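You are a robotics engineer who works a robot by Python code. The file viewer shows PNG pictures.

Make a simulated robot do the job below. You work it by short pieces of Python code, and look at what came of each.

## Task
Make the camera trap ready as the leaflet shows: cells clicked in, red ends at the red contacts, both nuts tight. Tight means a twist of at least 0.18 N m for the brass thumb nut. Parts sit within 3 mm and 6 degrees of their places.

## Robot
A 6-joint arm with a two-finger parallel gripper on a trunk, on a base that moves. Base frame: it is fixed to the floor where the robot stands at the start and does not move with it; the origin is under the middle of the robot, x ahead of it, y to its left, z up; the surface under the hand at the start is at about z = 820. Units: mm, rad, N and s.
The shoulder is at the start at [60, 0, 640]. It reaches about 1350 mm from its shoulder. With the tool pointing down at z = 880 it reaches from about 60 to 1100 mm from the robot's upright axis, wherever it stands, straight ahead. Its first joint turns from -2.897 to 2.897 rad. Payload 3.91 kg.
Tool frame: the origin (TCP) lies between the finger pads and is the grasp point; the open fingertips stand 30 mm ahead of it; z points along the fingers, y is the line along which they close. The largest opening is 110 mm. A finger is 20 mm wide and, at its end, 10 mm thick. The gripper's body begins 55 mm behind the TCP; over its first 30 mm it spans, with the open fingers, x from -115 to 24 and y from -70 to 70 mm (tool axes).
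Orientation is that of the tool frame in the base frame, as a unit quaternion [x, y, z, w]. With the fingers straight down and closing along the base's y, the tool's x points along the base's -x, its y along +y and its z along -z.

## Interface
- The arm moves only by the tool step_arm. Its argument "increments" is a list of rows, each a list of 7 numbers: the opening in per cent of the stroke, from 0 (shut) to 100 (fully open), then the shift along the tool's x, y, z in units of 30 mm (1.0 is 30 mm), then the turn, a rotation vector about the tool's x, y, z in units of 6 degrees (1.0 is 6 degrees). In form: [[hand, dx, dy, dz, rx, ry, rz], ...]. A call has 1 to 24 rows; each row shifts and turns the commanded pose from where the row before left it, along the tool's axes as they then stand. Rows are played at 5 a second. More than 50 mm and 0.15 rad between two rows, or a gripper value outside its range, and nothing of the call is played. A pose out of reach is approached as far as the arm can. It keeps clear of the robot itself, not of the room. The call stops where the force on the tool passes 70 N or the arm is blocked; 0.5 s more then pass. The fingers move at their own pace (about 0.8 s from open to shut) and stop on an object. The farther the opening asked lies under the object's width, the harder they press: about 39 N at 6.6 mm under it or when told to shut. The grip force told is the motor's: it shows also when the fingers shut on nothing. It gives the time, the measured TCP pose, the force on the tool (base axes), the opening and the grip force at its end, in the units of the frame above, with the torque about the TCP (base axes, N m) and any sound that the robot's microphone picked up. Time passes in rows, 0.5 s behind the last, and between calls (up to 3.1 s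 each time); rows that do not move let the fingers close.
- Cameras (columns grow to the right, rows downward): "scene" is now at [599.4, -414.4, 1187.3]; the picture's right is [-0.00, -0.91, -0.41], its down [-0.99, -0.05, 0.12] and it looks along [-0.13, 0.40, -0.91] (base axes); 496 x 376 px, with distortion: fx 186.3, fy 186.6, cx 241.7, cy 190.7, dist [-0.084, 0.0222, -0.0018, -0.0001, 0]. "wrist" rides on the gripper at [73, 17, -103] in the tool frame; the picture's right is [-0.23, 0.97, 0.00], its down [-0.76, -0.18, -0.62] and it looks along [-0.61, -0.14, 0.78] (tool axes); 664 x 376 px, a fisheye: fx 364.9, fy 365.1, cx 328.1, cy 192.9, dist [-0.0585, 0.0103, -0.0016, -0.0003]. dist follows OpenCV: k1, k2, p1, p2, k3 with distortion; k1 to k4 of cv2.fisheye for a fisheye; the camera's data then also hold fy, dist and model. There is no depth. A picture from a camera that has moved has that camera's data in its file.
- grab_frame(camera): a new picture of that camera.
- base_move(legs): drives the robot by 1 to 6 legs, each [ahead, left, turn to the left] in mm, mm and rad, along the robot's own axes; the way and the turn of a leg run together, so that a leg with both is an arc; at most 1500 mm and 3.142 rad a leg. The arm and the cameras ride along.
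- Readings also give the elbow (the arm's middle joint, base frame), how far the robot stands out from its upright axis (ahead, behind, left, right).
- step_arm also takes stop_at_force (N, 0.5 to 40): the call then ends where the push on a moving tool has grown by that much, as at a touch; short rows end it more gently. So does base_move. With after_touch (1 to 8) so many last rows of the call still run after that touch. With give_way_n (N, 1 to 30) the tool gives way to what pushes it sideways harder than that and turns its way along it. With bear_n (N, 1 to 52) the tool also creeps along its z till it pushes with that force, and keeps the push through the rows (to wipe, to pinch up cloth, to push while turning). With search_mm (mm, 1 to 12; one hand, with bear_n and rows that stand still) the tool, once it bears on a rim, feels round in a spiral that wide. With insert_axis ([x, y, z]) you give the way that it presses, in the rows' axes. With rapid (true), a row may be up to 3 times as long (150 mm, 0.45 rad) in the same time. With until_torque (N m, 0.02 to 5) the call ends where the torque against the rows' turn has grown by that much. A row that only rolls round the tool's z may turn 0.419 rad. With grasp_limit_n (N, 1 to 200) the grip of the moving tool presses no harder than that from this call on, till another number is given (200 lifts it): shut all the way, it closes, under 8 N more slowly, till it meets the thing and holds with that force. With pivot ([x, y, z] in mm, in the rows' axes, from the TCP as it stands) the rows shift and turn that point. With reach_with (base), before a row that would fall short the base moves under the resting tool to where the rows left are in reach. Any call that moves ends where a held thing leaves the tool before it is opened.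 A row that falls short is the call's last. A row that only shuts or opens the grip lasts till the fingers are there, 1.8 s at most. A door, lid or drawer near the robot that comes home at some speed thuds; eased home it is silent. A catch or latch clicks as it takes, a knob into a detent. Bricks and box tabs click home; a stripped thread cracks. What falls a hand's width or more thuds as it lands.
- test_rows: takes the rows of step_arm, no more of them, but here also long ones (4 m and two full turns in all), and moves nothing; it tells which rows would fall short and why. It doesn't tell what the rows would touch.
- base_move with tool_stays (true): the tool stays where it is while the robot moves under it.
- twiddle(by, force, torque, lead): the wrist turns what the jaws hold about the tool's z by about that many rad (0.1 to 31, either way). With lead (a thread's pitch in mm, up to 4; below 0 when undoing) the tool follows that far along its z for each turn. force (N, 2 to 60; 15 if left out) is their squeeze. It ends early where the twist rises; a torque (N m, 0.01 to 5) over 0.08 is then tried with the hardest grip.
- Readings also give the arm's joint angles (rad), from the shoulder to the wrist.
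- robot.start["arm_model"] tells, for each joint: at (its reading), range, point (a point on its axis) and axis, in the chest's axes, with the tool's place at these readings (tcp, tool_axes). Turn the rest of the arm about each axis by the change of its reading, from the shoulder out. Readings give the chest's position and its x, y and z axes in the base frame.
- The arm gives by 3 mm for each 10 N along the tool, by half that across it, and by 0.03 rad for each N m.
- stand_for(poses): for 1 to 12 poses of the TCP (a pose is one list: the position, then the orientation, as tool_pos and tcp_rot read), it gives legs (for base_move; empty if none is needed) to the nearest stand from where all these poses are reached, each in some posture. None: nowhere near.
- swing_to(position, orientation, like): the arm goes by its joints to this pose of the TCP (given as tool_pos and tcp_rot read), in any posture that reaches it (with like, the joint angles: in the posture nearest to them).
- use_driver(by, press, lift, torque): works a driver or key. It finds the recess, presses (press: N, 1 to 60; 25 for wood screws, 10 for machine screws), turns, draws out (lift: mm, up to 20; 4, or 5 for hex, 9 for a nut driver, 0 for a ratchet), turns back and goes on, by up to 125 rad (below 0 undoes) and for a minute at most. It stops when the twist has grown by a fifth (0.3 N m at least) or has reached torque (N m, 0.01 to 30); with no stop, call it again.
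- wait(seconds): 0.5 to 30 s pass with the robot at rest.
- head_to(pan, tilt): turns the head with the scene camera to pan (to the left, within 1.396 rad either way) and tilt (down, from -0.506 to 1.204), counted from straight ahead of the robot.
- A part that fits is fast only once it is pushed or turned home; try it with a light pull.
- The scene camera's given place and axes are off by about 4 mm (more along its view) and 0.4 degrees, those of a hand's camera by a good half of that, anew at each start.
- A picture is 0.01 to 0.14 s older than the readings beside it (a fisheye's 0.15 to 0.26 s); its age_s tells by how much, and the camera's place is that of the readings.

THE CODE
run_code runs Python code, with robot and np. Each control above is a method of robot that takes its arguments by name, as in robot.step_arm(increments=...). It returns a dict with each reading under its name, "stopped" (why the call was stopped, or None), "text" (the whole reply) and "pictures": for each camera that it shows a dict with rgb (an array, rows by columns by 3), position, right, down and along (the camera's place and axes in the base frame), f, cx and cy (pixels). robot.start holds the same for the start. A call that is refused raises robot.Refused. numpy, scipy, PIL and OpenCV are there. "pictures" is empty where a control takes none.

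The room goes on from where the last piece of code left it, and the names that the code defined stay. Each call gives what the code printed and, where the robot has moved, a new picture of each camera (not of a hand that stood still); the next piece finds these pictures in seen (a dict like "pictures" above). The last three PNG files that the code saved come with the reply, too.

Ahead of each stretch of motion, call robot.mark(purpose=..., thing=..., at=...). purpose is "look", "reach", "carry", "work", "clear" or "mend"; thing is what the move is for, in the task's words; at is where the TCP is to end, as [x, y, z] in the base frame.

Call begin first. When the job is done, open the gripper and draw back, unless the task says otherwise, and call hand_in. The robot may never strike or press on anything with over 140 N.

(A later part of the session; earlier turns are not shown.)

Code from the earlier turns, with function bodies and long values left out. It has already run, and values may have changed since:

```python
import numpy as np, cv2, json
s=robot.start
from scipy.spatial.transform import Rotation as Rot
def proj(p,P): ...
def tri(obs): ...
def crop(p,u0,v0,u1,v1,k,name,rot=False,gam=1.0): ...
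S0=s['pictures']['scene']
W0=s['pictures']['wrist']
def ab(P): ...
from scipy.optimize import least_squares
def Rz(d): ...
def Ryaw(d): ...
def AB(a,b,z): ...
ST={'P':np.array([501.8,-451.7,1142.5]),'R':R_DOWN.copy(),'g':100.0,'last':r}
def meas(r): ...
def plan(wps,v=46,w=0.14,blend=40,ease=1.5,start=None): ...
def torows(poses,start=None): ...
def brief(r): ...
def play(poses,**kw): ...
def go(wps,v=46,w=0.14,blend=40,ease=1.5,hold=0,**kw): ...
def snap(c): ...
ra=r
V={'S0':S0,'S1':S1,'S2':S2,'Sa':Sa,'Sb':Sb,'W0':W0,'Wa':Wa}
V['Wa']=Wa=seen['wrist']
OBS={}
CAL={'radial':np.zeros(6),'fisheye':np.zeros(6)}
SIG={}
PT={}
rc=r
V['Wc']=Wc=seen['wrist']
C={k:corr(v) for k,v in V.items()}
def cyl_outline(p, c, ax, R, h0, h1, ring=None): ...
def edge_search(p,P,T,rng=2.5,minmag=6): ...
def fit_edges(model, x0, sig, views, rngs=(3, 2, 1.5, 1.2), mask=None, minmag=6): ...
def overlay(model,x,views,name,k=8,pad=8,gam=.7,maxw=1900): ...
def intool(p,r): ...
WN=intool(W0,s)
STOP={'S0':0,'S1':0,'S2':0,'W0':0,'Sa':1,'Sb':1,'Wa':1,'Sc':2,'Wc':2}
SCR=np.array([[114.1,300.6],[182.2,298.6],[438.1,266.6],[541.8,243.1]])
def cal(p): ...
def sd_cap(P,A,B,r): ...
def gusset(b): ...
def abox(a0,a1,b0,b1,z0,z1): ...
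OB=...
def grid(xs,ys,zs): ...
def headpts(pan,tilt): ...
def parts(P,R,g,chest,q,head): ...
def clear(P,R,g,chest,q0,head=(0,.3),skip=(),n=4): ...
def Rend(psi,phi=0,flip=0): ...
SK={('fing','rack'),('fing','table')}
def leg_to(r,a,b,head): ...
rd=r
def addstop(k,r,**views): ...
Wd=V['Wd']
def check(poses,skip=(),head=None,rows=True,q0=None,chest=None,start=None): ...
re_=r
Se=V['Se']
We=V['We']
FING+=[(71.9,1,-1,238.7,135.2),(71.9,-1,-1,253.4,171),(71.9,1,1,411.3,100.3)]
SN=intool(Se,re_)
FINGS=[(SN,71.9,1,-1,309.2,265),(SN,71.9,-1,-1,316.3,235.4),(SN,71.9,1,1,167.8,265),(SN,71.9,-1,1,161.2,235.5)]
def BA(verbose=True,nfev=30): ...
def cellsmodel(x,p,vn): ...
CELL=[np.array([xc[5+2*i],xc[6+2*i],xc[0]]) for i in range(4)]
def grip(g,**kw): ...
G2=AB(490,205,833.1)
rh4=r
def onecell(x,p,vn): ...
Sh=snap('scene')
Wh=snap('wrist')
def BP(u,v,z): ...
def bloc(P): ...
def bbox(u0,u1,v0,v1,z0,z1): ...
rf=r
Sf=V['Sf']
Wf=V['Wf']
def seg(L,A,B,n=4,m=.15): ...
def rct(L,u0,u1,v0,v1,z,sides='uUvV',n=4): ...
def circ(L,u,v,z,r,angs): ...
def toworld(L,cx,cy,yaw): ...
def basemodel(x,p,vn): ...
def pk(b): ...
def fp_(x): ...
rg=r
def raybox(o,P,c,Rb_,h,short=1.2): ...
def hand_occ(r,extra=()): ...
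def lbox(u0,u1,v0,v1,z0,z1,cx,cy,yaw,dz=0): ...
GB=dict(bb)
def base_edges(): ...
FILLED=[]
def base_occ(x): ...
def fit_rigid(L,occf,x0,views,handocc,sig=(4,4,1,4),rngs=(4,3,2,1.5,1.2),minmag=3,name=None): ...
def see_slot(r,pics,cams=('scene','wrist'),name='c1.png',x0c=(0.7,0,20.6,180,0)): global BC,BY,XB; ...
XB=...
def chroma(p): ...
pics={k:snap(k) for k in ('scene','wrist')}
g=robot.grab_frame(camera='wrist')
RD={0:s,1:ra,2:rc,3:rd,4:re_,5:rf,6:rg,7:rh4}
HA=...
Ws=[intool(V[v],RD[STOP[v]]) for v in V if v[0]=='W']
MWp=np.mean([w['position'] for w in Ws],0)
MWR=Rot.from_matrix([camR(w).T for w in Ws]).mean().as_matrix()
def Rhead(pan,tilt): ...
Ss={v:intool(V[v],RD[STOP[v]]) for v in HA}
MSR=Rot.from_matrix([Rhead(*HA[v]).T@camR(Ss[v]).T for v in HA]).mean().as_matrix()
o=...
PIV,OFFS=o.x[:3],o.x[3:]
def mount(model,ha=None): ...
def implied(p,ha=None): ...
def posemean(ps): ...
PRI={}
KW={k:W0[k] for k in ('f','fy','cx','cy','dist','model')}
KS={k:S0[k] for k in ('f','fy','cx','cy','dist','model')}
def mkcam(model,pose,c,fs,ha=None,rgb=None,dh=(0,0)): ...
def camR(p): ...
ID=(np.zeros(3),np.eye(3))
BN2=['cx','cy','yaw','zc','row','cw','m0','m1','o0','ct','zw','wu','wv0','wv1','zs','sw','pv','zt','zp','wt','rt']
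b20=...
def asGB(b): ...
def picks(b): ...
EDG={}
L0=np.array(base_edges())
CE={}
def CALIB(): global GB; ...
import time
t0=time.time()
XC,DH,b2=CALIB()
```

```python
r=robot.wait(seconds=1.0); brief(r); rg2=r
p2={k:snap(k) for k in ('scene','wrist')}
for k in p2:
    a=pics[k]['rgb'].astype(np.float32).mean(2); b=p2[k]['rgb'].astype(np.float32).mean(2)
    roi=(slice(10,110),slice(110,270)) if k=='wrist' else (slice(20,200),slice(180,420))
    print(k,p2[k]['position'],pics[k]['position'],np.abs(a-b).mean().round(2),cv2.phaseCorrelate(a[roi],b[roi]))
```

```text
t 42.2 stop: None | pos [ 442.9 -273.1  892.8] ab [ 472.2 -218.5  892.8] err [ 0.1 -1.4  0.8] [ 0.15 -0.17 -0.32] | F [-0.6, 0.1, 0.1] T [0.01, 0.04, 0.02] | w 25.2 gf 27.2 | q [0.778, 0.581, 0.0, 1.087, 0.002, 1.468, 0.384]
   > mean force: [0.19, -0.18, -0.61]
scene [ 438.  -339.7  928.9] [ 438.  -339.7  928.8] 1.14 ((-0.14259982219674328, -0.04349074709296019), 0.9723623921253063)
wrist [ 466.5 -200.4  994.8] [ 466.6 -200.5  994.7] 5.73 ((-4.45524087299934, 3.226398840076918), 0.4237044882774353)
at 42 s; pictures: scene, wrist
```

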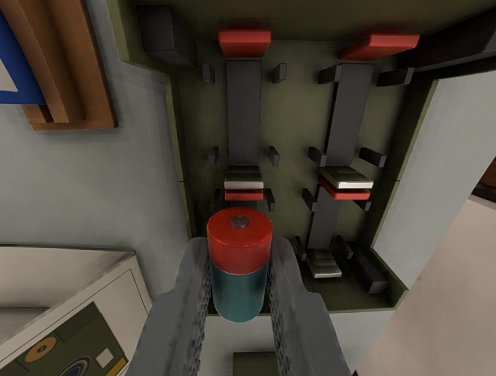

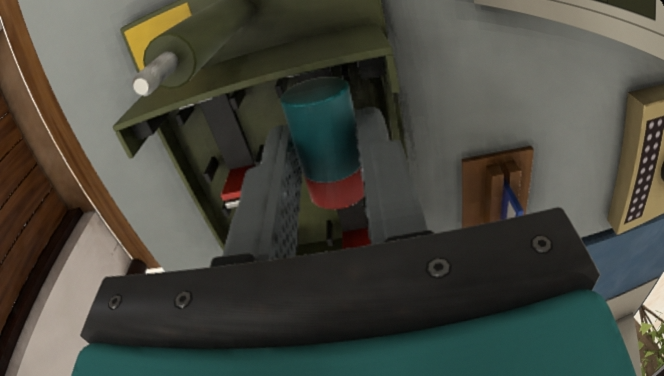

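```python
old=picks(b20)['Wg']; src=np.array([t[1:] for t in old]+[OBS['tag']['Wg']],np.float32)
ga=cv2.cvtColor((255*(pics['wrist']['rgb']/255.)**.6).astype(np.uint8),cv2.COLOR_RGB2GRAY); gb=cv2.cvtColor((255*(p2['wrist']['rgb']/255.)**.6).astype(np.uint8),cv2.COLOR_RGB2GRAY)
dst,stt,er=cv2.calcOpticalFlowPyrLK(ga,gb,src,src+np.float32([-2,2.5]),winSize=(13,13),maxLevel=1,flags=cv2.OPTFLOW_USE_INITIAL_FLOW); print((dst-src).round(1).tolist())
WG2=dst[:-1].astype(float); OBS['tag']['Wg']=tuple(dst[-1].astype(float))
_picks=picks
def picks(b):
    o=_picks(b); o['Wg']=[(t[0],*q) for t,q in zip(o['Wg'],WG2)]; return o
V['Wg']=p2['wrist']; V['Sg']=p2['scene']
PRI[6]=posemean([implied(V['Wg']),implied(V['Sg'],(0,.452)),meas(rg2)])
LOOSE=set()
for k,vn in ((12,'Wc'),(13,'Wd'),(14,'We'),(15,'Wf')):
    PRI[k]=PRI[STOP[vn]]; RD[k]=RD[STOP[vn]]; STOP[vn]=k; LOOSE.add(k)
GB=asGB(b20); L0=np.array(base_edges())
for vn in ('Sg','Wg'):
    p=cal(V[vn]); ho=hand_occ(rg2,[((0,0,20.6),[27,15,15])])
    x,md,_=fit_rigid(L0,base_occ,[414.2,-300,-4.95,0],{vn:p},ho); P,T=toworld(L0,*x[:3]); P=P+[0,0,x[3]]
    m=np.ones(len(P),bool)
    for c,Rb_,h in base_occ(x)+ho: m&=~raybox(np.asarray(p['position']),P,c,Rb_,h)
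    q,nn,ok=edge_search(p,P,T,1.3,4); m&=ok; EDG[vn]=(m,q[m],nn[m]); print(vn,x.round(1),round(md,2),m.sum())
import types
def CALIB():
    global GB
    names=[l for l in OBS if len(OBS[l])>=2]; sts=sorted(PRI); has=sorted(set(HA.values())); vs=list(V)
    X0=np.array([tri([(C[vn],*uv) for vn,uv in OBS[l].items()])[0] for l in names])
    pri=np.r_[3,3,4,[np.radians(.4)]*3,1.5,1.5,2,[np.radians(.25)]*3,.002,.002,2,.5,.7,1,5,5,5, 3,3,.15,.3,1]
    n0=len(pri); n1=n0+len(BN2); n2=n1+6*len(sts); n3=n2+2*len(has)
    ps=np.array([np.r_[.6,.6,.7,[np.radians(.08)]*3]*(6 if k in LOOSE else 1) for k in sts]); bb0=np.array([b20[k] for k in BN2])
    IDX={vn:[i for i,l in enumerate(names) if vn in OBS[l]] for vn in vs}
    UV={vn:np.array([OBS[names[i]][vn] for i in IDX[vn]]) for vn in vs}; SG={vn:np.array([SIG.get(names[i],.3) for i in IDX[vn]])[:,None] for vn in vs}
    def cams(x):
        st=x[n1:n2].reshape(-1,6); dh=x[n2:n3].reshape(-1,2); out={}
        poses={k:(PRI[k][0]+t[:3],Rot.from_rotvec(t[3:]).as_matrix()@PRI[k][1]) for k,t in zip(sts,st)}
        for vn in vs:
            if vn[0]=='W': out[vn]=mkcam('fisheye',poses[STOP[vn]],x[6:12],x[13],rgb=V[vn]['rgb'])
            else: out[vn]=mkcam('radial',poses[STOP[vn]],x[:6],x[12],HA[vn],V[vn]['rgb'],dh[has.index(HA[vn])])
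        return out,st,dh
    def f(x,det=False):
        global GB
        cs,st,dh=cams(x); X=x[n3:].reshape(-1,3); b=dict(zip(BN2,x[n0:n1]+bb0)); D={}
        res={'pri':np.r_[x[:n0]/pri,x[n0:n1]/4,(st/ps).ravel(),(dh/.001).ravel()]}
        w=mkcam('fisheye',ID,x[6:12],x[13]); sc=mkcam('radial',ID,x[:6],x[12],(0,.452),None,dh[has.index((0,.452))]); fp=lambda wd,sx,sy:[sx*(10+x[15]),sy*(wd/2+x[14]),30+x[16]]
        res['fw']=(proj(w,np.array([fp(*t[:3]) for t in FING]))-np.array([t[3:] for t in FING])).ravel()/.7
        res['fs']=(proj(sc,np.array([fp(*t[1:4]) for t in FINGS]))-np.array([t[4:] for t in FINGS])).ravel()/.6
        res['scr']=(proj(w,np.array([[24+x[17],y,-64+x[20]] for y in (-45.5-x[18],-25-x[19],25+x[19],45.5+x[18])]))-SCR).ravel()/.4
        for vn,p in (('Sh',sc),('Wh',w)):
            P,T,tag=cyl_outline(p,np.array([x[21],0,21+x[22]]),np.array([-1.,0,0]),13.05+x[23],-24.1-x[24],24.1+x[24],9.8+x[25]); m=np.array([t!='side' for t in tag]); m[[0,8,9,17]]=False
            ok,q,nn=CE[vn]; res['c'+vn]=((proj(p,P[m][ok])-q)*nn).sum(1)/.5
        Q=Rz(b['yaw']); o_=np.array([b['cx'],b['cy'],0])
        for vn,Lp in picks(b).items(): res['p'+vn]=(proj(cs[vn],np.array([t[0] for t in Lp])@Q.T+o_)-np.array([t[1:] for t in Lp])).ravel()/.5
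        GB=asGB(b); P=np.array(base_edges())[:,:3]@Q.T+o_
        for vn,(m,q,nn) in EDG.items(): res['e'+vn]=((proj(cs[vn],P[m])-q)*nn).sum(1)/.7
        for vn in vs:
            if IDX[vn]: res['o'+vn]=((proj(cs[vn],X[IDX[vn]])-UV[vn])/SG[vn]).ravel()
        return res if det else np.concatenate(list(res.values()))
    o=least_squares(f,np.r_[XC[:12],np.zeros(n3-12),X0.ravel()],loss='soft_l1',f_scale=1.5,x_scale='jac',max_nfev=20,ftol=1e-4); x=o.x
    sd=np.sqrt(np.diag(np.linalg.inv(o.jac.T@o.jac))); cs,st,dh=cams(x); C.update(cs)
    for k,i in (('radial',0),('fisheye',6)): print(k,x[i:i+3].round(2),np.degrees(x[i+3:i+6]).round(2),'+-',sd[i:i+3].round(1),np.degrees(sd[i+3:i+6]).round(2))
    print('fs',x[12:14].round(4),'hand',x[14:21].round(1),'cell',x[21:26].round(2),'dh',dh.round(4).tolist())
    for k,t in zip(sts,st): print('  stop',k,t[:3].round(1),np.degrees(t[3:]).round(2))
    print({k:round(float(np.sqrt(np.mean(v**2))),2) for k,v in f(x,True).items()})
    b=dict(zip(BN2,x[n0:n1]+bb0)); print({k:round(float(v),2) for k,v in b.items()}); GB=asGB(b)
    for l,X in zip(names,x[n3:].reshape(-1,3)): PT[l]=X
    return x,dict(zip(has,dh)),b,{k:(PRI[k][0]+t[:3],Rot.from_rotvec(t[3:]).as_matrix()@PRI[k][1]) for k,t in zip(sts,st)}
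XC,DH,b2,POSE=CALIB(); print({l:ab(PT[l]).tolist() for l in ('nutA','nutB','rackNL','rackNR','rackFR','earR','earL','plateBL','ledNL','tag')})
BC=np.array([b2['cx'],b2['cy'],0]); BY=b2['yaw']; P,R=POSE[6]
print('tcp in base',bloc(P),'cell',bloc(P+R@[XC[21],0,21+XC[22]]),'rot err',np.degrees(Rot.from_matrix(R@Ryaw(BY-90).T).as_rotvec()).round(2))
```

```text
[[-2.200000047683716, 2.0], [-1.399999976158142, 1.2000000476837158], [-5.099999904632568, 3.5999999046325684], [-2.200000047683716, 2.200000047683716], [-1.399999976158142, 2.4000000953674316], [-1.600000023841858, 2.5], [-1.7000000476837158, 2.4000000953674316], [-1.7000000476837158, 2.5], [-2.4000000953674316, 2.0999999046325684], [-0.10000000149011612, 1.899999976158142], [-2.5, 1.100000023841858]]
Sg [ 414.4 -300.    -5.2    0.7] 0.29 91
Wg [ 411.8 -299.5   -4.7   -3.1] 0.22 46
radial [ 0.44  1.43 -0.44] [-0.03  0.61 -0.19] +- [0.2 0.3 0.5] [0.07 0.06 0.06]
fisheye [ 0.1   0.08 -1.88] [-0.09  0.04 -0.19] +- [0.2 0.4 0.6] [0.08 0.07 0.05]
fs [-0.0005 -0.0011] hand [ 1.1 -0.2 -0.1 -1.3  1.5  0.8  0. ] cell [ 1.22  1.57 -0.17 -0.4  -0.11] dh [[0.0003, -0.0002], [0.0005, 0.0002], [-0.0003, -0.0005], [-0.0001, 0.0004], [0.0, 0.0], [0.0, 0.0]]
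  stop 0 [0.1 0.4 0.8] [-0.03  0.06 -0.06]
  stop 1 [-0.2  0.  -0.1] [ 0.04  0.02 -0.05]
  stop 2 [-0.2  0.6 -0.5] [ 0.06 -0.01 -0.01]
  stop 3 [-0.3 -0.   0.6] [-0.03  0.03  0.02]
  stop 4 [-0.1 -0.2  0.3] [-0.02  0.    0.  ]
  stop 5 [ 0.1 -0.6 -0.3] [-0.01 -0.01 -0.02]
  stop 6 [ 0.7 -0.2 -0.4] [ 0.04 -0.03  0.04]
  stop 7 [ 0. -0.  0.] [-0. -0. -0.]
  stop 12 [-0.8 -3.2 -0.5] [-0.11 -0.18 -0.24]
  stop 13 [0.5 1.  0.3] [ 0.11 -0.05 -0.01]
  stop 14 [-0.8  1.1  2.2] [0.03 0.02 0.34]
  stop 15 [-0.4 -0.5 -1.4] [ 0.06  0.13 -0.03]
{'pri': 0.45, 'fw': 0.76, 'fs': 0.96, 'scr': 0.21, 'cSh': 0.83, 'cWh': 0.69, 'pSf': 0.72, 'pWf': 1.45, 'pWg': 1.25, 'pS1': 0.81, 'pWa': 0.4, 'pSd': 0.76, 'eSf': 0.61, 'eSg': 0.62, 'eWf': 1.09, 'eWg': 1.55, 'oS0': 0.31, 'oS1': 0.71, 'oS2': 0.48, 'oSa': 0.6, 'oW0': 0.42, 'oWa': 0.5, 'oSc': 0.28, 'oWc': 0.2, 'oSd': 0.33, 'oWd': 0.06, 'oSe': 0.16, 'oWe': 0.17, 'oWf': 0.63, 'oWg': 0.58}
{'cx': 413.4, 'cy': -299.18, 'yaw': -4.91, 'zc': 853.25, 'row': 26.04, 'cw': 8.79, 'm0': 1.19, 'm1': 4.65, 'o0': 56.28, 'ct': 3.3, 'zw': 872.4, 'wu': 59.65, 'wv0': 63.11, 'wv1': 65.78, 'zs': 832.6, 'sw': 7.81, 'pv': 88.9, 'zt': 927.06, 'zp': 908.82, 'wt': 48.14, 'rt': 2.0}
{'nutA': [831.5, -83.8, 835.5], 'nutB': [451.3, 242.4, 838.0], 'rackNL': [765.6, 206.4, 825.1], 'rackNR': [772.9, -4.3, 826.9], 'rackFR': [841.1, -1.9, 826.3], 'earR': [412.5, -25.7, 875.0], 'earL': [401.7, 151.3, 875.0], 'plateBL': [744.9, 245.1, 821.9], 'ledNL': [690.2, -249.1, 840.9], 'tag': [379.2, -148.9, 827.0]}
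tcp in base [ 28.23  29.01 891.85] cell [ 28.3   30.3  869.28] rot err [ 0.15 -0.17 -0.34]
at 42 s; pictures: none, as the robot has not moved
```

```python
def rel(du,dv,dz): return ST['P']+Rz(BY)@np.array([du,dv,dz])
def go_stop(wps,f,v=2,**kw):
    # guarded move; keeps the commanded pose on the line after a stop
    P0=ST['P'].copy(); m0=meas(ST['last'])[0]
    ps=plan(wps,v=v,ease=0,blend=1); r=robot.step_arm(increments=torows(ps),stop_at_force=f,**kw)
    ST['P'],ST['R'],ST['g']=ps[-1]
    if r['stopped']:
        Pm=meas(r)[0]-(m0-P0); Q=np.array([P0]+[p[0] for p in ps]); d=Q[-1]-Q[-2]; d/=np.linalg.norm(d)
        ST['P']=Q[-1]+d*((Pm-Q[-1])@d)
    brief(r); return r
robot.mark(purpose="work",thing="cell",at=BP(26,30,868).round().tolist())
Rb=Rz(.3)@ST['R']
r=go_stop([(rel(-2.25,.95,-1.0),Rb),(rel(-2.25,.95,-27),Rb)],6,v=2.5); print(bloc(meas(r)[0]))
```

```text
t 44.3 stop: stopped in row 8: the force on the tool changed by as much as was asked; the commanded pose now lies on the row's line, as far along as the tool got | pos [ 441.9 -270.9  879.4] ab [ 471.  -216.4  879.4] err [ 1.3 -0.4  0.8] [-0.01 -0.16 -0.29] | F [1.2, 0.8, -1.2] T [0.03, -0.03, -0.01] | w 25.2 gf 26.4 | q [0.78, 0.576, 0.0, 1.119, 0.002, 1.44, 0.374]
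   > joints allow a turn about the tool's z of: [2.618, -3.316]
   > stopped in row 8: the force on the tool changed by as much as was asked; the commanded pose now lies on the row's line, as far along as the tool got
[ 25.97  30.61 879.4 ]
at 44 s; pictures: scene, wrist
```

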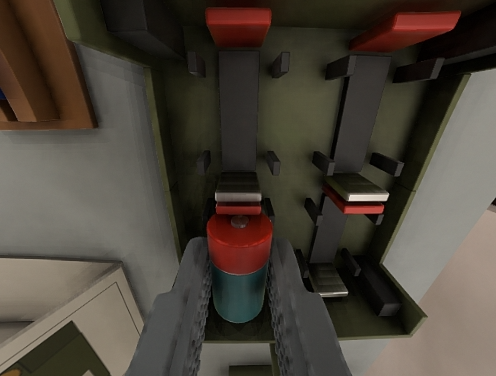

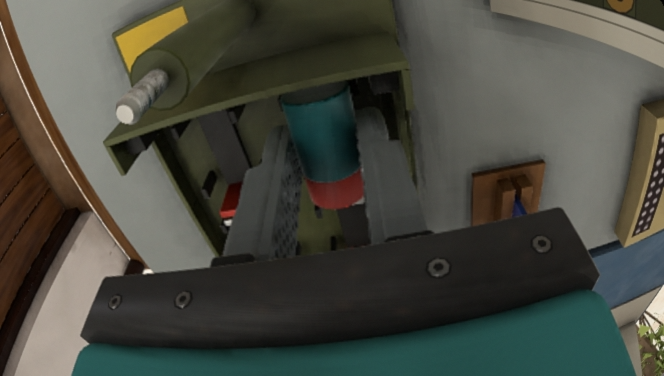

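```python
def shot(settle=0.5,cams=('scene','wrist')):
    r=robot.wait(seconds=settle) if settle else ST['last']; ST['last']=r; ha=tuple(r['head pan, tilt'])
    if abs(ha[0])<.004 and abs(ha[1]-.452)<.004: ha=(0,.452)
    ps_={k:snap(k) for k in ('scene','wrist')}
    pose=posemean([implied(ps_['wrist']),implied(ps_['scene'],ha),meas(r)])
    mk=lambda pose:{k:(mkcam('radial',pose,XC[:6],XC[12],ha,ps_[k]['rgb']) if k=='scene' else mkcam('fisheye',pose,XC[6:12],XC[13],rgb=ps_[k]['rgb'])) for k in cams}
    rr=dict(r); rr['tool_pos']=pose[0]; rr['tcp_rot']=Rot.from_matrix(pose[1]).as_quat()
    return dict(r=rr,pose=pose,w=mk(pose),t=mk(ID))
def cell_pts(x,p,vn=None,sides=False):
    ax=Rot.from_euler('yz',[x[4],x[3]],degrees=True).as_matrix()@np.array([1.,0,0])
    P,T,tag=cyl_outline(p,x[:3],ax,12.9,-23.75,23.75,9.7); m=np.array([t!='side' or sides for t in tag]); return P[m],T[m]
def see_slot(sh,x0c=(1.2,0,22.5,180,0),name='c1.png',held=True):
    global XB,BC,BY
    if held:
        xh,sd,m1=fit_edges(cell_pts,x0c,[5,.3,5,.5,5],sh['t'],rngs=(3,2,1.5)); ex=[(xh[:3],[27,14.5,14.5])]
    else: xh=np.array(x0c,float); m1=0; ex=[]
    x,md,nv=fit_rigid(base_edges(),base_occ,XB,sh['w'],hand_occ(sh['r'],ex),name=name); XB=x; BC=np.r_[x[:2],0]; BY=x[2]
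    P,R=sh['pose']; cb=bloc(P+R@xh[:3])-[0,0,x[3]]; ye=(np.degrees(np.arctan2(R[1,0],R[0,0]))-90-BY+90)%180-90
    print('base',x.round(2).tolist(),round(md,2),nv,'| cell in tool',xh.round(2).tolist(),round(m1,2),'| cell in base',cb.round(2).tolist(),'yaw err',round(ye,2))
    return xh,cb,ye
XB=np.array([BC[0],BC[1],BY,0.])
sh=shot(); xh,cb,ye=see_slot(sh); print(sh['r']['wrist_force'])
crop(sh['t']['scene'],195,180,285,270,12,'c2.png',gam=.5); overlay(cell_pts,xh,sh['t'],'c3.png',gam=.5)
```

```text
base [413.4, -298.72, -5.01, 0.42] 0.33 {'scene': 112, 'wrist': 46} | cell in tool [1.14, -0.04, 22.37, 180.73, 0.23] 0.16 | cell in base [25.09, 31.19, 856.4] yaw err 0.13
[0.6, 1.4, -1.3]
at 45 s; pictures: scene, wrist, c1.png, c2.png, c3.png
```

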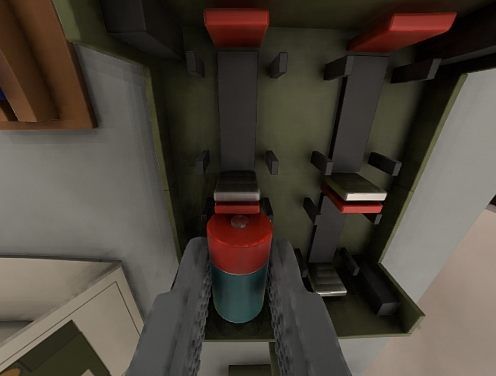

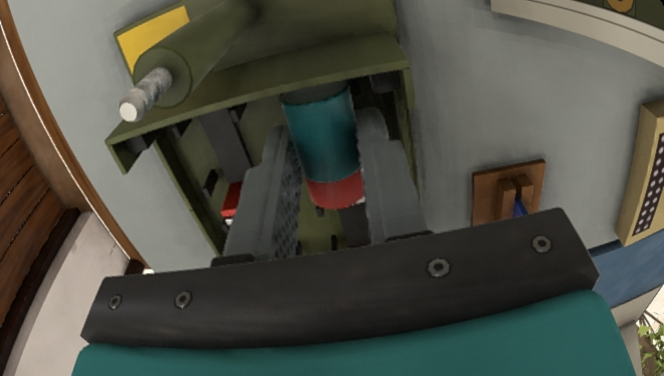

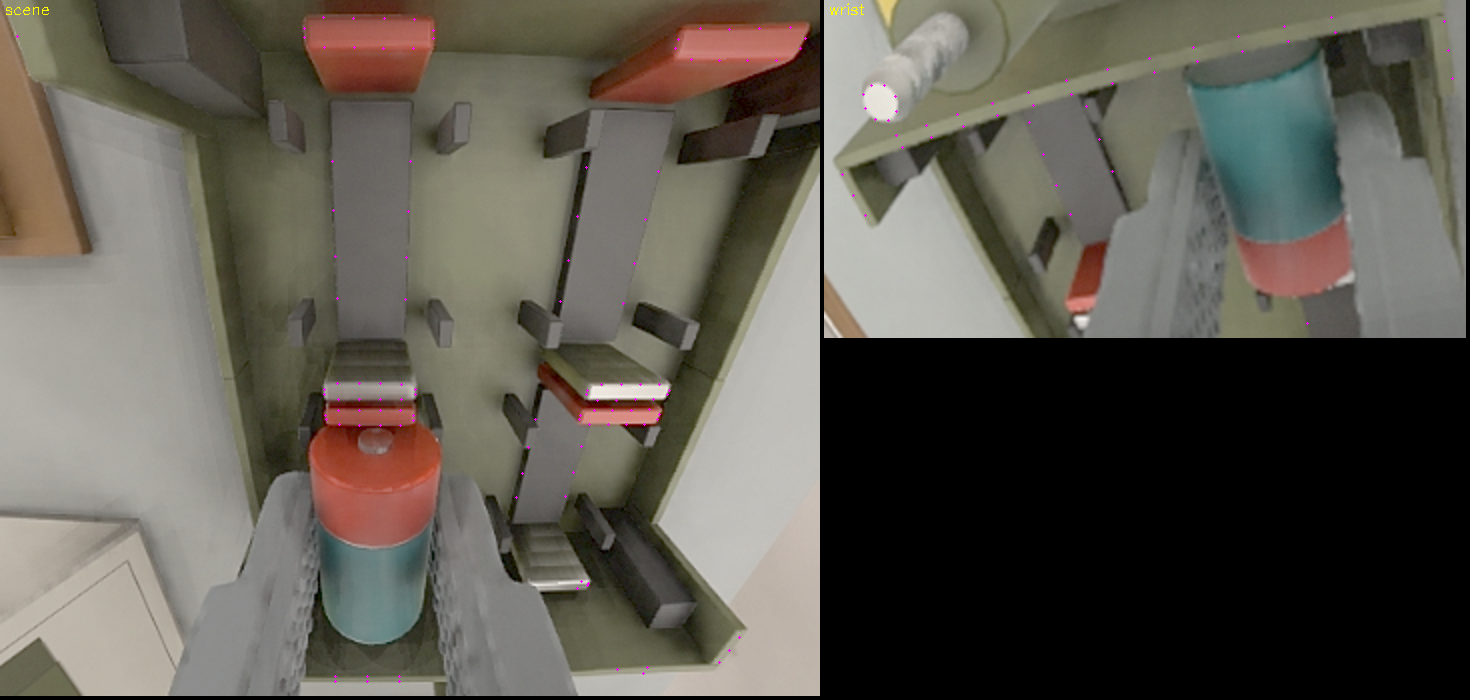

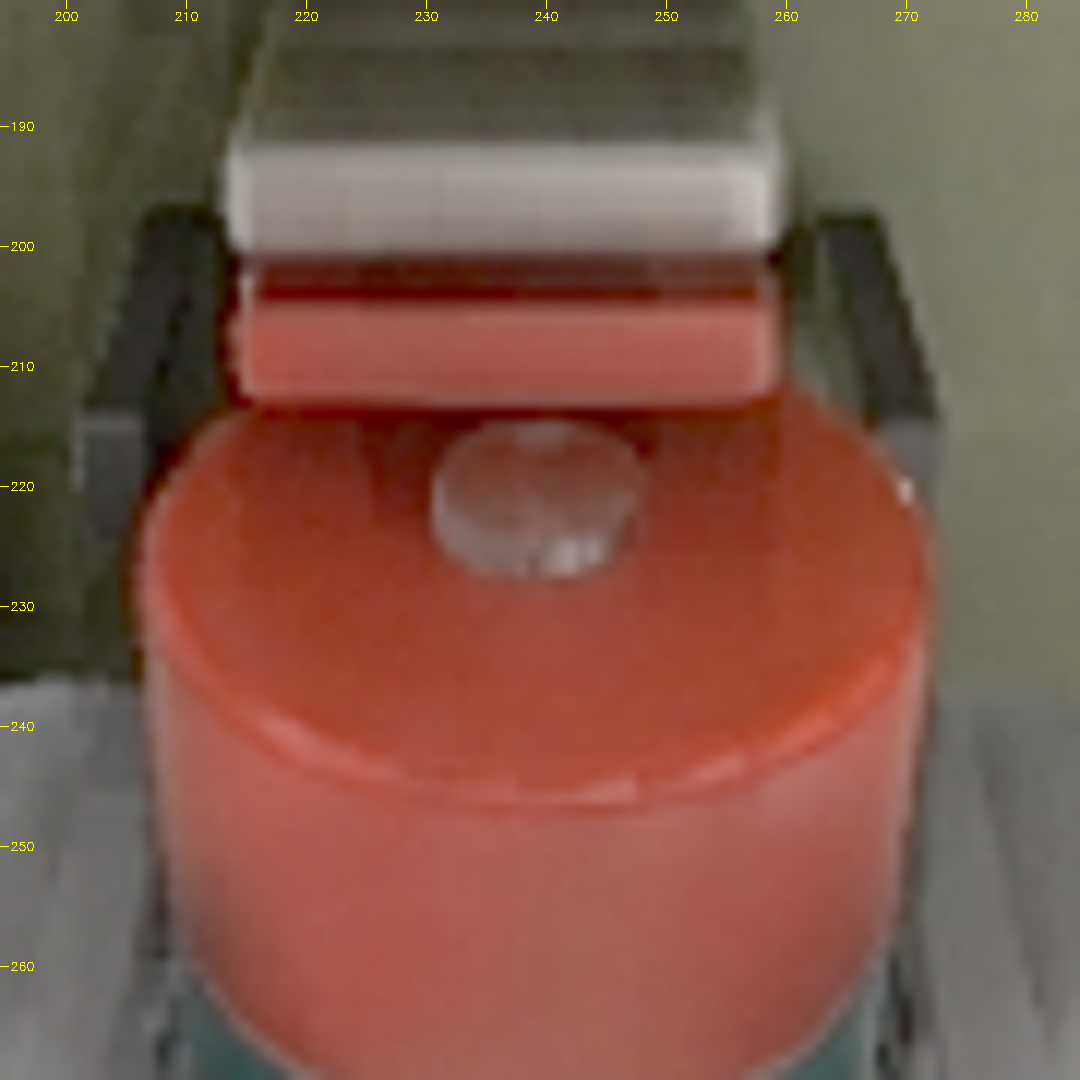

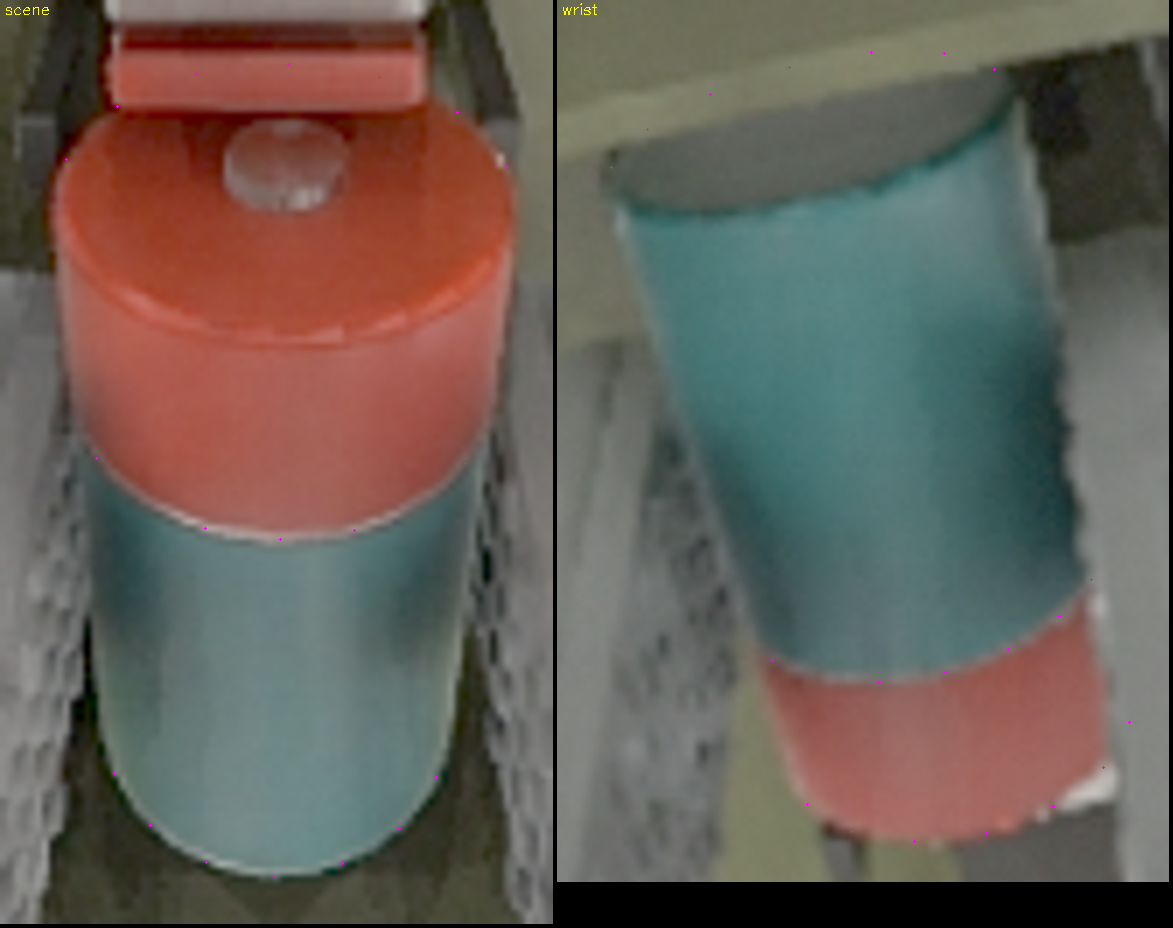

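```python
def force(r):
    F=np.array(r['wrist_force'],float)
    for l in r['text'].split('\n'):
        if l.startswith('mean force'): F=np.array(json.loads(l.split(':',1)[1].strip().split(']')[0]+']'))
    return F
r=go([(rel(.8,0,-3.5),None)],v=2,ease=0,hold=4); print(bloc(meas(r)[0]),Rz(-BY)@force(r),Rz(-BY)@r['wrist_torque'])
```

```text
t 46.0 stop: None | pos [ 443.1 -271.4  877.9] ab [ 472.2 -216.8  877.9] err [ 1.7 -0.8  2.8] [-0.08 -0.08 -0.38] | F [-1.1, 2.5, 3.6] T [0.0, 0.04, 0.0] | w 25.2 gf 26.5 | q [0.78, 0.578, 0.0, 1.119, 0.0, 1.438, 0.377]
   > mean force: [-0.36, 4.12, 3.44]
   > joints allow a turn about the tool's z of: [2.618, -3.316]
[ 27.2   29.81 877.9 ] [-0.71860268  4.07278899  3.44      ] [-0.00349495  0.03984702  0.        ]
at 46 s; pictures: scene, wrist
```

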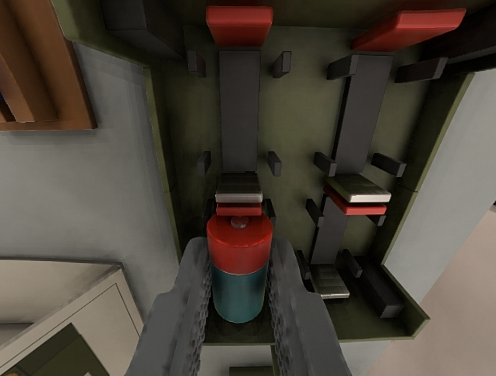

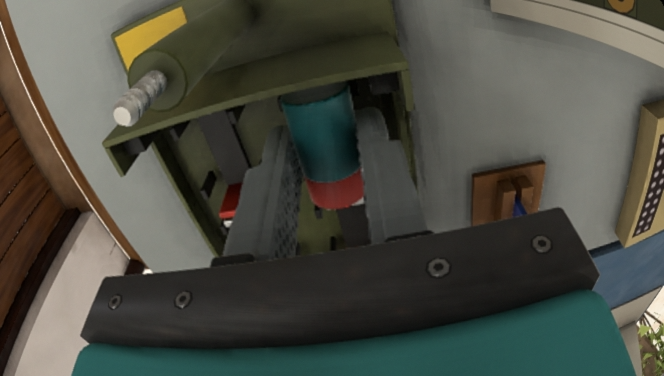

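```python
r=go([(rel(-.3,1.2,-1.0),None),(rel(-.3,1.2,-6.5),None)],v=2,ease=0,blend=.5,hold=4); print(bloc(meas(r)[0]),Rz(-BY)@force(r),Rz(-BY)@r['wrist_torque'])
```

```text
t 47.7 stop: None | pos [ 441.9 -270.5  872.6] ab [ 470.9 -216.   872.6] err [ 0.7 -1.1  4. ] [-0.24  0.09 -0.29] | F [0.3, -4.9, 5.1] T [-0.1, -0.03, -0.03] | w 25.2 gf 26.5 | q [0.78, 0.576, 0.0, 1.133, 0.0, 1.422, 0.377]
   > mean force: [0.49, -4.24, 5.24]
   > joints allow a turn about the tool's z of: [2.618, -3.316]
[ 25.92  30.6  872.6 ] [ 0.85859035 -4.18097149  5.24      ] [-0.09699635 -0.03862263 -0.03      ]
at 48 s; pictures: scene, wrist
```

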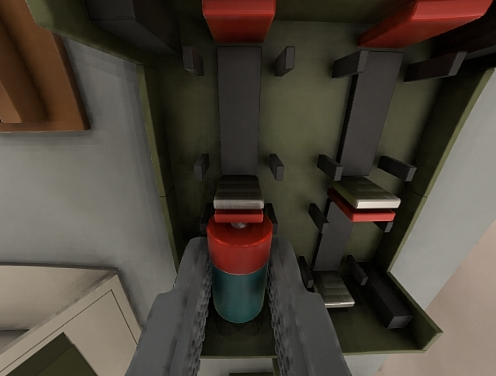

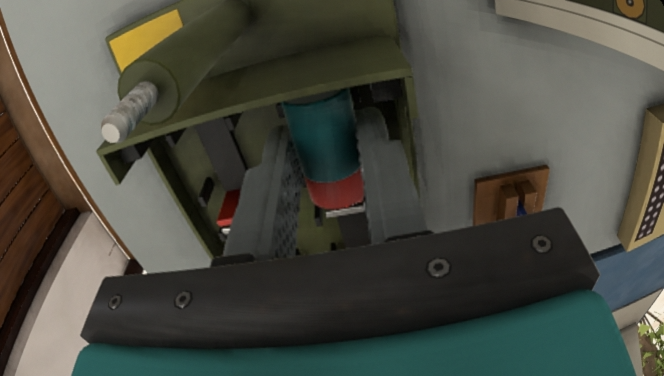

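```python
r=go([(rel(0,-.55,-1.0),None),(rel(0,-.55,-8),None)],v=2,ease=0,blend=.5,hold=4); print(bloc(meas(r)[0]),Rz(-BY)@force(r),Rz(-BY)@r['wrist_torque'])
```

```text
t 49.6 stop: None | pos [ 441.7 -270.   870.2] ab [ 470.7 -215.5  870.2] err [ 0.6 -0.1  9.6] [-0.17 -0.16 -0.29] | F [1.6, -1.3, 15.3] T [0.1, -0.05, -0.07] | w 25.1 gf 26.3 | q [0.78, 0.579, 0.0, 1.133, 0.002, 1.422, 0.377]
   > mean force: [0.78, -1.72, 14.91]
   > joints allow a turn about the tool's z of: [2.618, -3.316]
   > heard: snap
[ 25.68  31.08 870.2 ] [ 0.92729966 -1.6452706  14.91      ] [ 0.10398624 -0.04107141 -0.07      ]
at 50 s; pictures: scene, wrist
```

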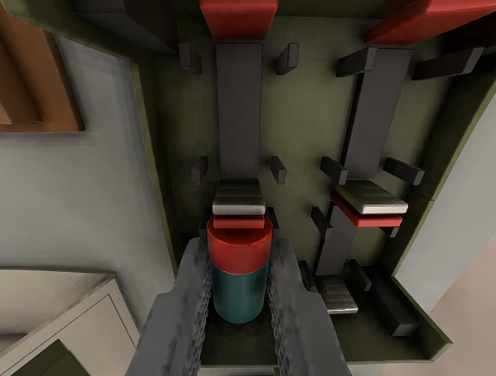

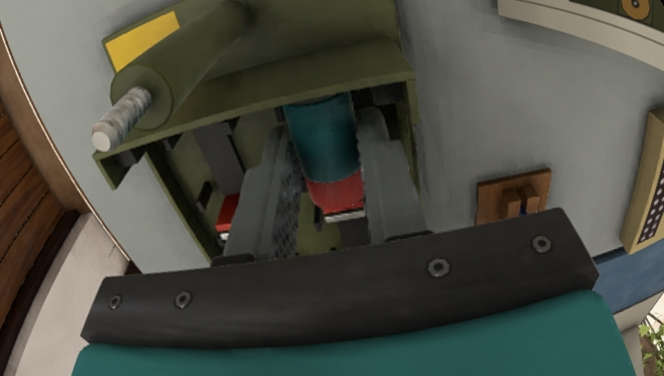

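```python
sh=shot(0); xh,cb,ye=see_slot(sh,name=None)
robot.mark(purpose="work",thing="cell",at=BP(26,30,871).round().tolist())
r=go([(rel(0,.15,12.5),None)],v=5,ease=0,hold=4); print(bloc(meas(r)[0]),Rz(-BY)@force(r))
```

```text
base [412.88, -298.58, -4.82, 0.28] 0.35 {'scene': 95, 'wrist': 49} | cell in tool [1.1, -0.09, 22.22, 180.51, -0.03] 0.23 | cell in base [26.31, 31.25, 846.54] yaw err -0.15
t 51.1 stop: None | pos [ 440.8 -271.   871.7] ab [ 469.9 -216.6  871.7] err [-0.4 -1.2 -1.4] [-0.16  0.01 -0.13] | F [0.9, -2.7, -5.4] T [-0.05, 0.0, -0.02] | w 25.1 gf 26.6 | q [0.78, 0.574, 0.0, 1.134, 0.0, 1.422, 0.377]
   > mean force: [0.63, -1.86, -6.73]
   > joints allow a turn about the tool's z of: [2.618, -3.316]
[ 25.51  29.83 871.7 ] [ 0.78403227 -1.8004981  -6.73      ]
at 51 s; pictures: scene, wrist
```

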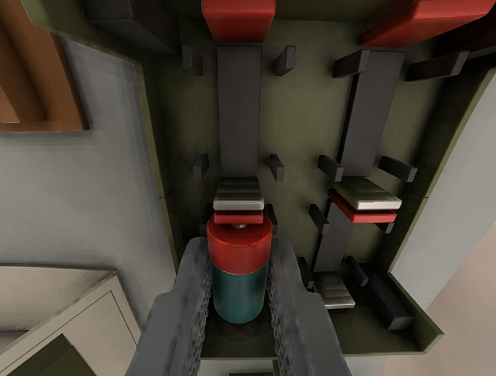

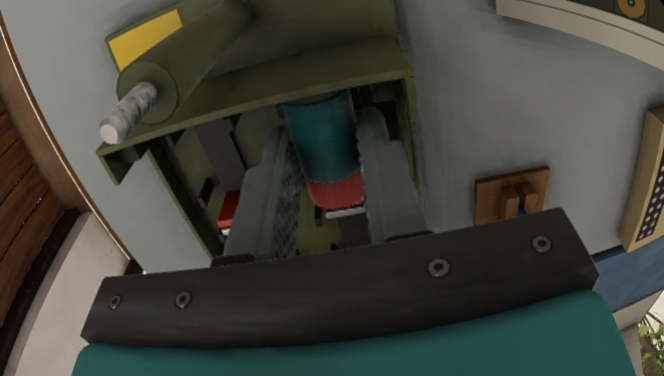

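```python
sh=shot(0); xh,cb,ye=see_slot(sh,name=None)
```

```text
base [412.73, -298.96, -4.78, 0.17] 0.31 {'scene': 100, 'wrist': 46} | cell in tool [1.13, -0.04, 22.26, 180.54, -0.08] 0.22 | cell in base [26.12, 31.39, 849.22] yaw err -0.05
at 51 s; pictures: none, as the robot has not moved
```

```python
robot.mark(purpose="work",thing="cell",at=BP(26,30,869).round().tolist())
r=go([(rel(0,.2,-11),None)],v=4,ease=0,hold=3); print(bloc(meas(r)[0]),Rz(-BY)@force(r))
sh=shot(0); xh,cb,ye=see_slot(sh,name=None)
```

```text
t 52.4 stop: None | pos [ 442.5 -271.   868.8] ab [ 471.6 -216.4  868.8] err [ 1.3 -1.4  6.7] [-0.33 -0.15 -0.29] | F [1.4, -4.8, 11.4] T [0.07, -0.06, -0.01] | w 25.1 gf 26.8 | q [0.78, 0.576, 0.0, 1.138, 0.002, 1.415, 0.377]
   > mean force: [1.32, -5.52, 10.46]
   > joints allow a turn about the tool's z of: [2.618, -3.316]
[ 27.34  30.35 868.8 ] [ 1.77520926 -5.39086562 10.46      ]
base [413.61, -298.88, -4.83, 0.4] 0.29 {'scene': 97, 'wrist': 49} | cell in tool [1.12, -0.06, 22.23, 180.52, -0.18] 0.18 | cell in base [26.21, 31.36, 846.49] yaw err -0.13
at 52 s; pictures: scene, wrist
```

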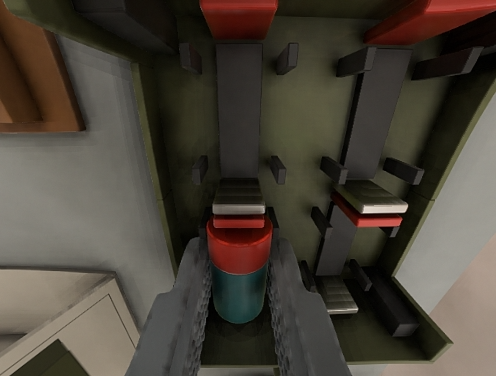

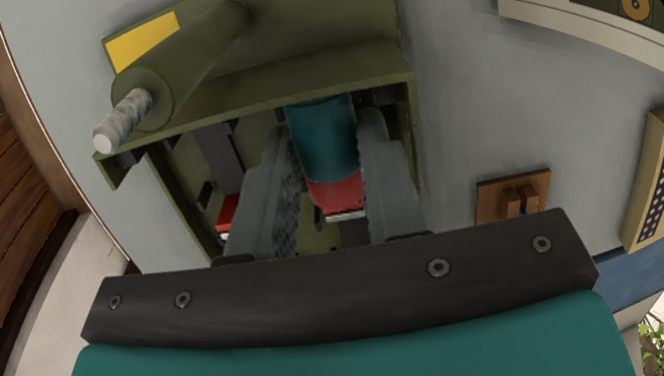

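```python
FILLED.append((1,1))
OB['cells']=bbox(13,39,6,55,820,860)
def release_plan(g=28,up=5.5):
    return [(rel(0,.5,up),ST['R'],ST['g']),(rel(0,.5,up),ST['R'],g)]
robot.mark(purpose="clear",thing="cell",at=BP(26,30,985).round().tolist())
r=play(release_plan())
Rg=Rend(42); Pg=CELL[2]-24*Rg[:,2]
ps=plan([(rel(0,0,70),None,28),(BP(50,60,1030),Ryaw(-94.6),55),(AB(690,100,1185),Ryaw(-94.6),66),(AB(808,150,1135),Rend(10),66),(Pg+[0,0,130],Rend(35),66),(Pg+[0,0,36],Rg,66)],blend=[25,80,70,50,40],ease=1.5)
check(ps,SK|{'cells'})
```

```text
t 53.2 stop: None | pos [ 442.3 -269.8  868.3] ab [ 471.3 -215.3  868.3] err [ 1.1 -0.7  0.7] [-0.25 -0.07 -0.29] | F [-1.0, 0.0, -0.4] T [-0.02, 0.0, 0.0] | w 30.7 gf 0.1 | q [0.778, 0.576, 0.0, 1.14, 0.002, 1.417, 0.377]
   > joints allow a turn about the tool's z of: [2.618, -3.316]
22 rows; joint margin 0.13 q end [ 0.08  0.34  0.    1.57 -0.78  0.99  1.43] | [(9.9, 'fing', 'lowF', 0), (20.9, 'fing', 'wallL', 0), (24.4, 'head', 'studR', 0), (24.5, 'fore', 'leaf', 20), (30.6, 'fing', 'gusL', 21), (31.5, 'body', 'leaf', 18)]
   test: every row is in reach
at 53 s; pictures: scene, wrist
```

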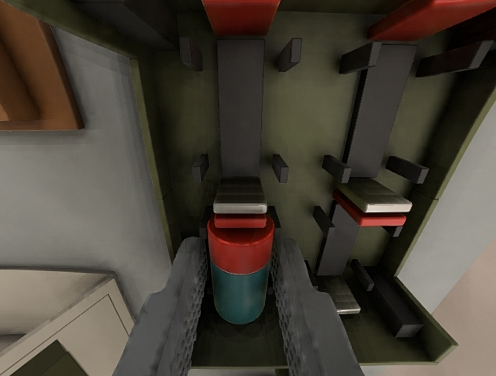

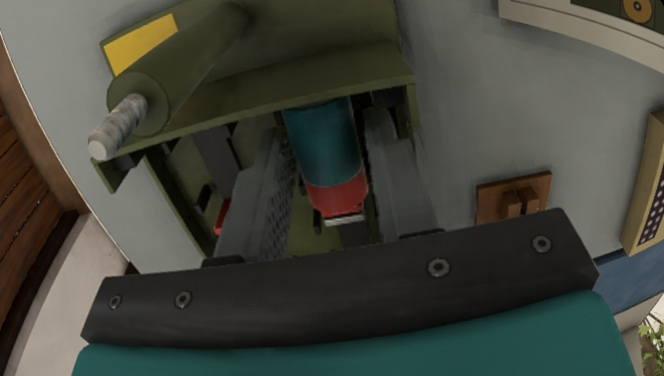

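```python
def see_cell(sh,c0,axis_yaw,name='c1.png',fixz=None):
    def model(x,p,vn):
        P,T,tag=cyl_outline(p,x[:3],Rz(x[3])@np.array([1.,0,0]),12.95,-23.8,23.8,9.7)
        return P[vis[vn]],T[vis[vn]]
    vis={}
    for vn,p in sh['w'].items():
        P,T,tag=cyl_outline(p,np.array(c0),Rz(axis_yaw)@np.array([1.,0,0]),12.95,-23.8,23.8,9.7); m=np.ones(len(P),bool)
        for c,Rb_,h in hand_occ(sh['r']): m&=~raybox(np.asarray(p['position']),P,c,Rb_,h)
        vis[vn]=m
    x,sd,md=fit_edges(model,np.r_[c0,axis_yaw],[5,5,.3 if fixz else 4,4],sh['w'],rngs=(6,4,3,2,1.5,1.2))
    if name: overlay(model,x,sh['w'],name,gam=.55,k=6,pad=20)
    P,R=sh['pose']; print('cell',ab(x[:3]),'yaw',round(x[3],1),'res',round(md,2),'| tool minus commanded',(P-ST['P']).round(1),np.degrees(Rot.from_matrix(R@ST['R'].T).as_rotvec()).round(2)); return x
robot.mark(purpose="reach",thing="cell",at=Pg.round().tolist())
r=play(ps)
sh=shot(); x=see_cell(sh,CELL[2],175.3)
```

```text
t 58.6 stop: None | pos [817.7  45.  891.8] ab [806.5 142.  891.8] err [ 2.8 -0.9 -0.4] [-0.05  0.14 -0.23] | F [0.5, 0.0, -0.2] T [0.0, 0.01, -0.04] | w 72.7 gf 0.0 | q [0.079, 0.339, 0.0, 1.567, -0.782, 0.993, 1.44]
   > joints allow a turn about the tool's z of: [1.571, -4.363]
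cell [803.  127.1 840.6] yaw 175.3 res 0.21 | tool minus commanded [ 2.5 -2.  -1. ] [-0.09  0.09 -0.22]
at 59 s; pictures: scene, wrist, c1.png
```

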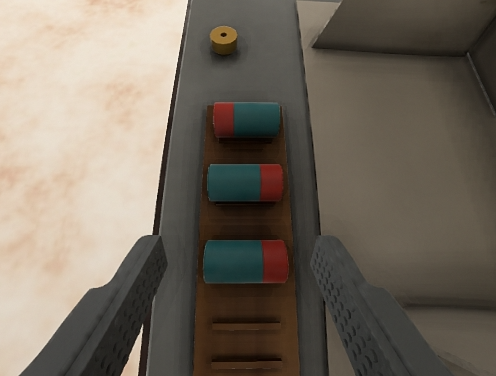

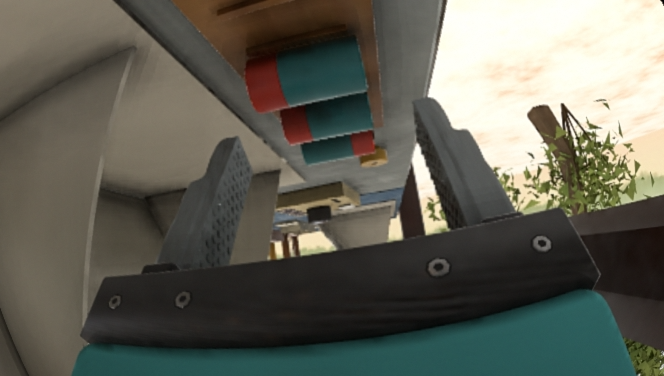

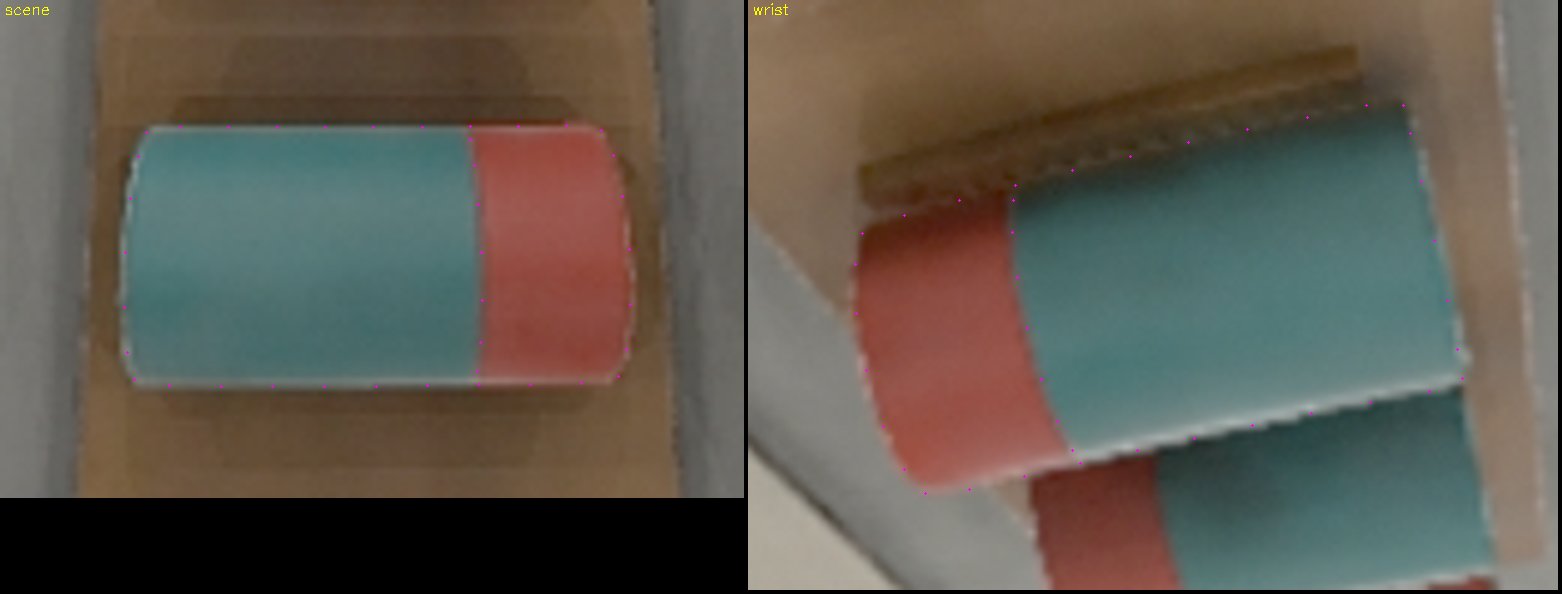

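```python
def anchor(sh): ST['P'],ST['R']=sh['pose'][0].copy(),sh['pose'][1].copy()
def pinch(x,Rg,offx=1.5):
    c=x[:3]+.8*(Rz(x[3])@[1,0,0]); Pg=c-Rg@[offx,0,24]
    robot.mark(purpose="reach",thing="cell",at=Pg.round().tolist())
    ps=plan([(Pg,Rg,58)],v=20); ps+=[(Pg,Rg,58),(Pg,Rg,30)]
    r=play(ps,grasp_limit_n=20); return r
anchor(sh); r=pinch(x,Rg)
if abs(r['gripper_width']-49.4)<1.5 and not r['stopped']:
    Rs=Ryaw(-94.6); Ps=G2+[0,0,23.7]; P=ST['P']
    ps=plan([(P+[0,0,60],Rg),(P+[0,10,150],Rend(33)),(AB(806,185,1135),Rend(6)),(AB(700,205,1185),Rs),(AB(520,208,1090),Rs),(Ps+[0,0,90],Rs),(Ps+[0,0,5],Rs)],blend=[30,40,60,60,60,30],ease=2)
    check([(p,Q,45) for p,Q,g in ps],SK)
```

```text
t 61.4 stop: None | pos [812.6  44.5 859.9] ab [801.5 140.9 859.9] err [-0.2 -1.1  0.5] [-0.06 -0.1   0.04] | F [0.4, -1.0, 1.7] T [-0.06, -0.04, 0.03] | w 49.5 gf 17.3 | q [0.084, 0.344, 0.0, 1.618, -0.806, 0.944, 1.48]
   > mean force: [0.37, -0.14, 0.26]
   > joints allow a turn about the tool's z of: [1.396, -4.363]
20 rows; joint margin 0.19 q end [ 0.45 -0.    0.    1.96  0.    1.18  0.7 ] | [(14.6, 'fing', 'nutB', 19), (15.7, 'head', 'cover', 19), (25.6, 'fore', 'leaf', 1), (27.3, 'fing', 'leaf', 19), (28.0, 'body', 'gusL', 0), (28.6, 'head', 'ears', 19)]
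   test: every row is in reach
at 61 s; pictures: scene, wrist
```

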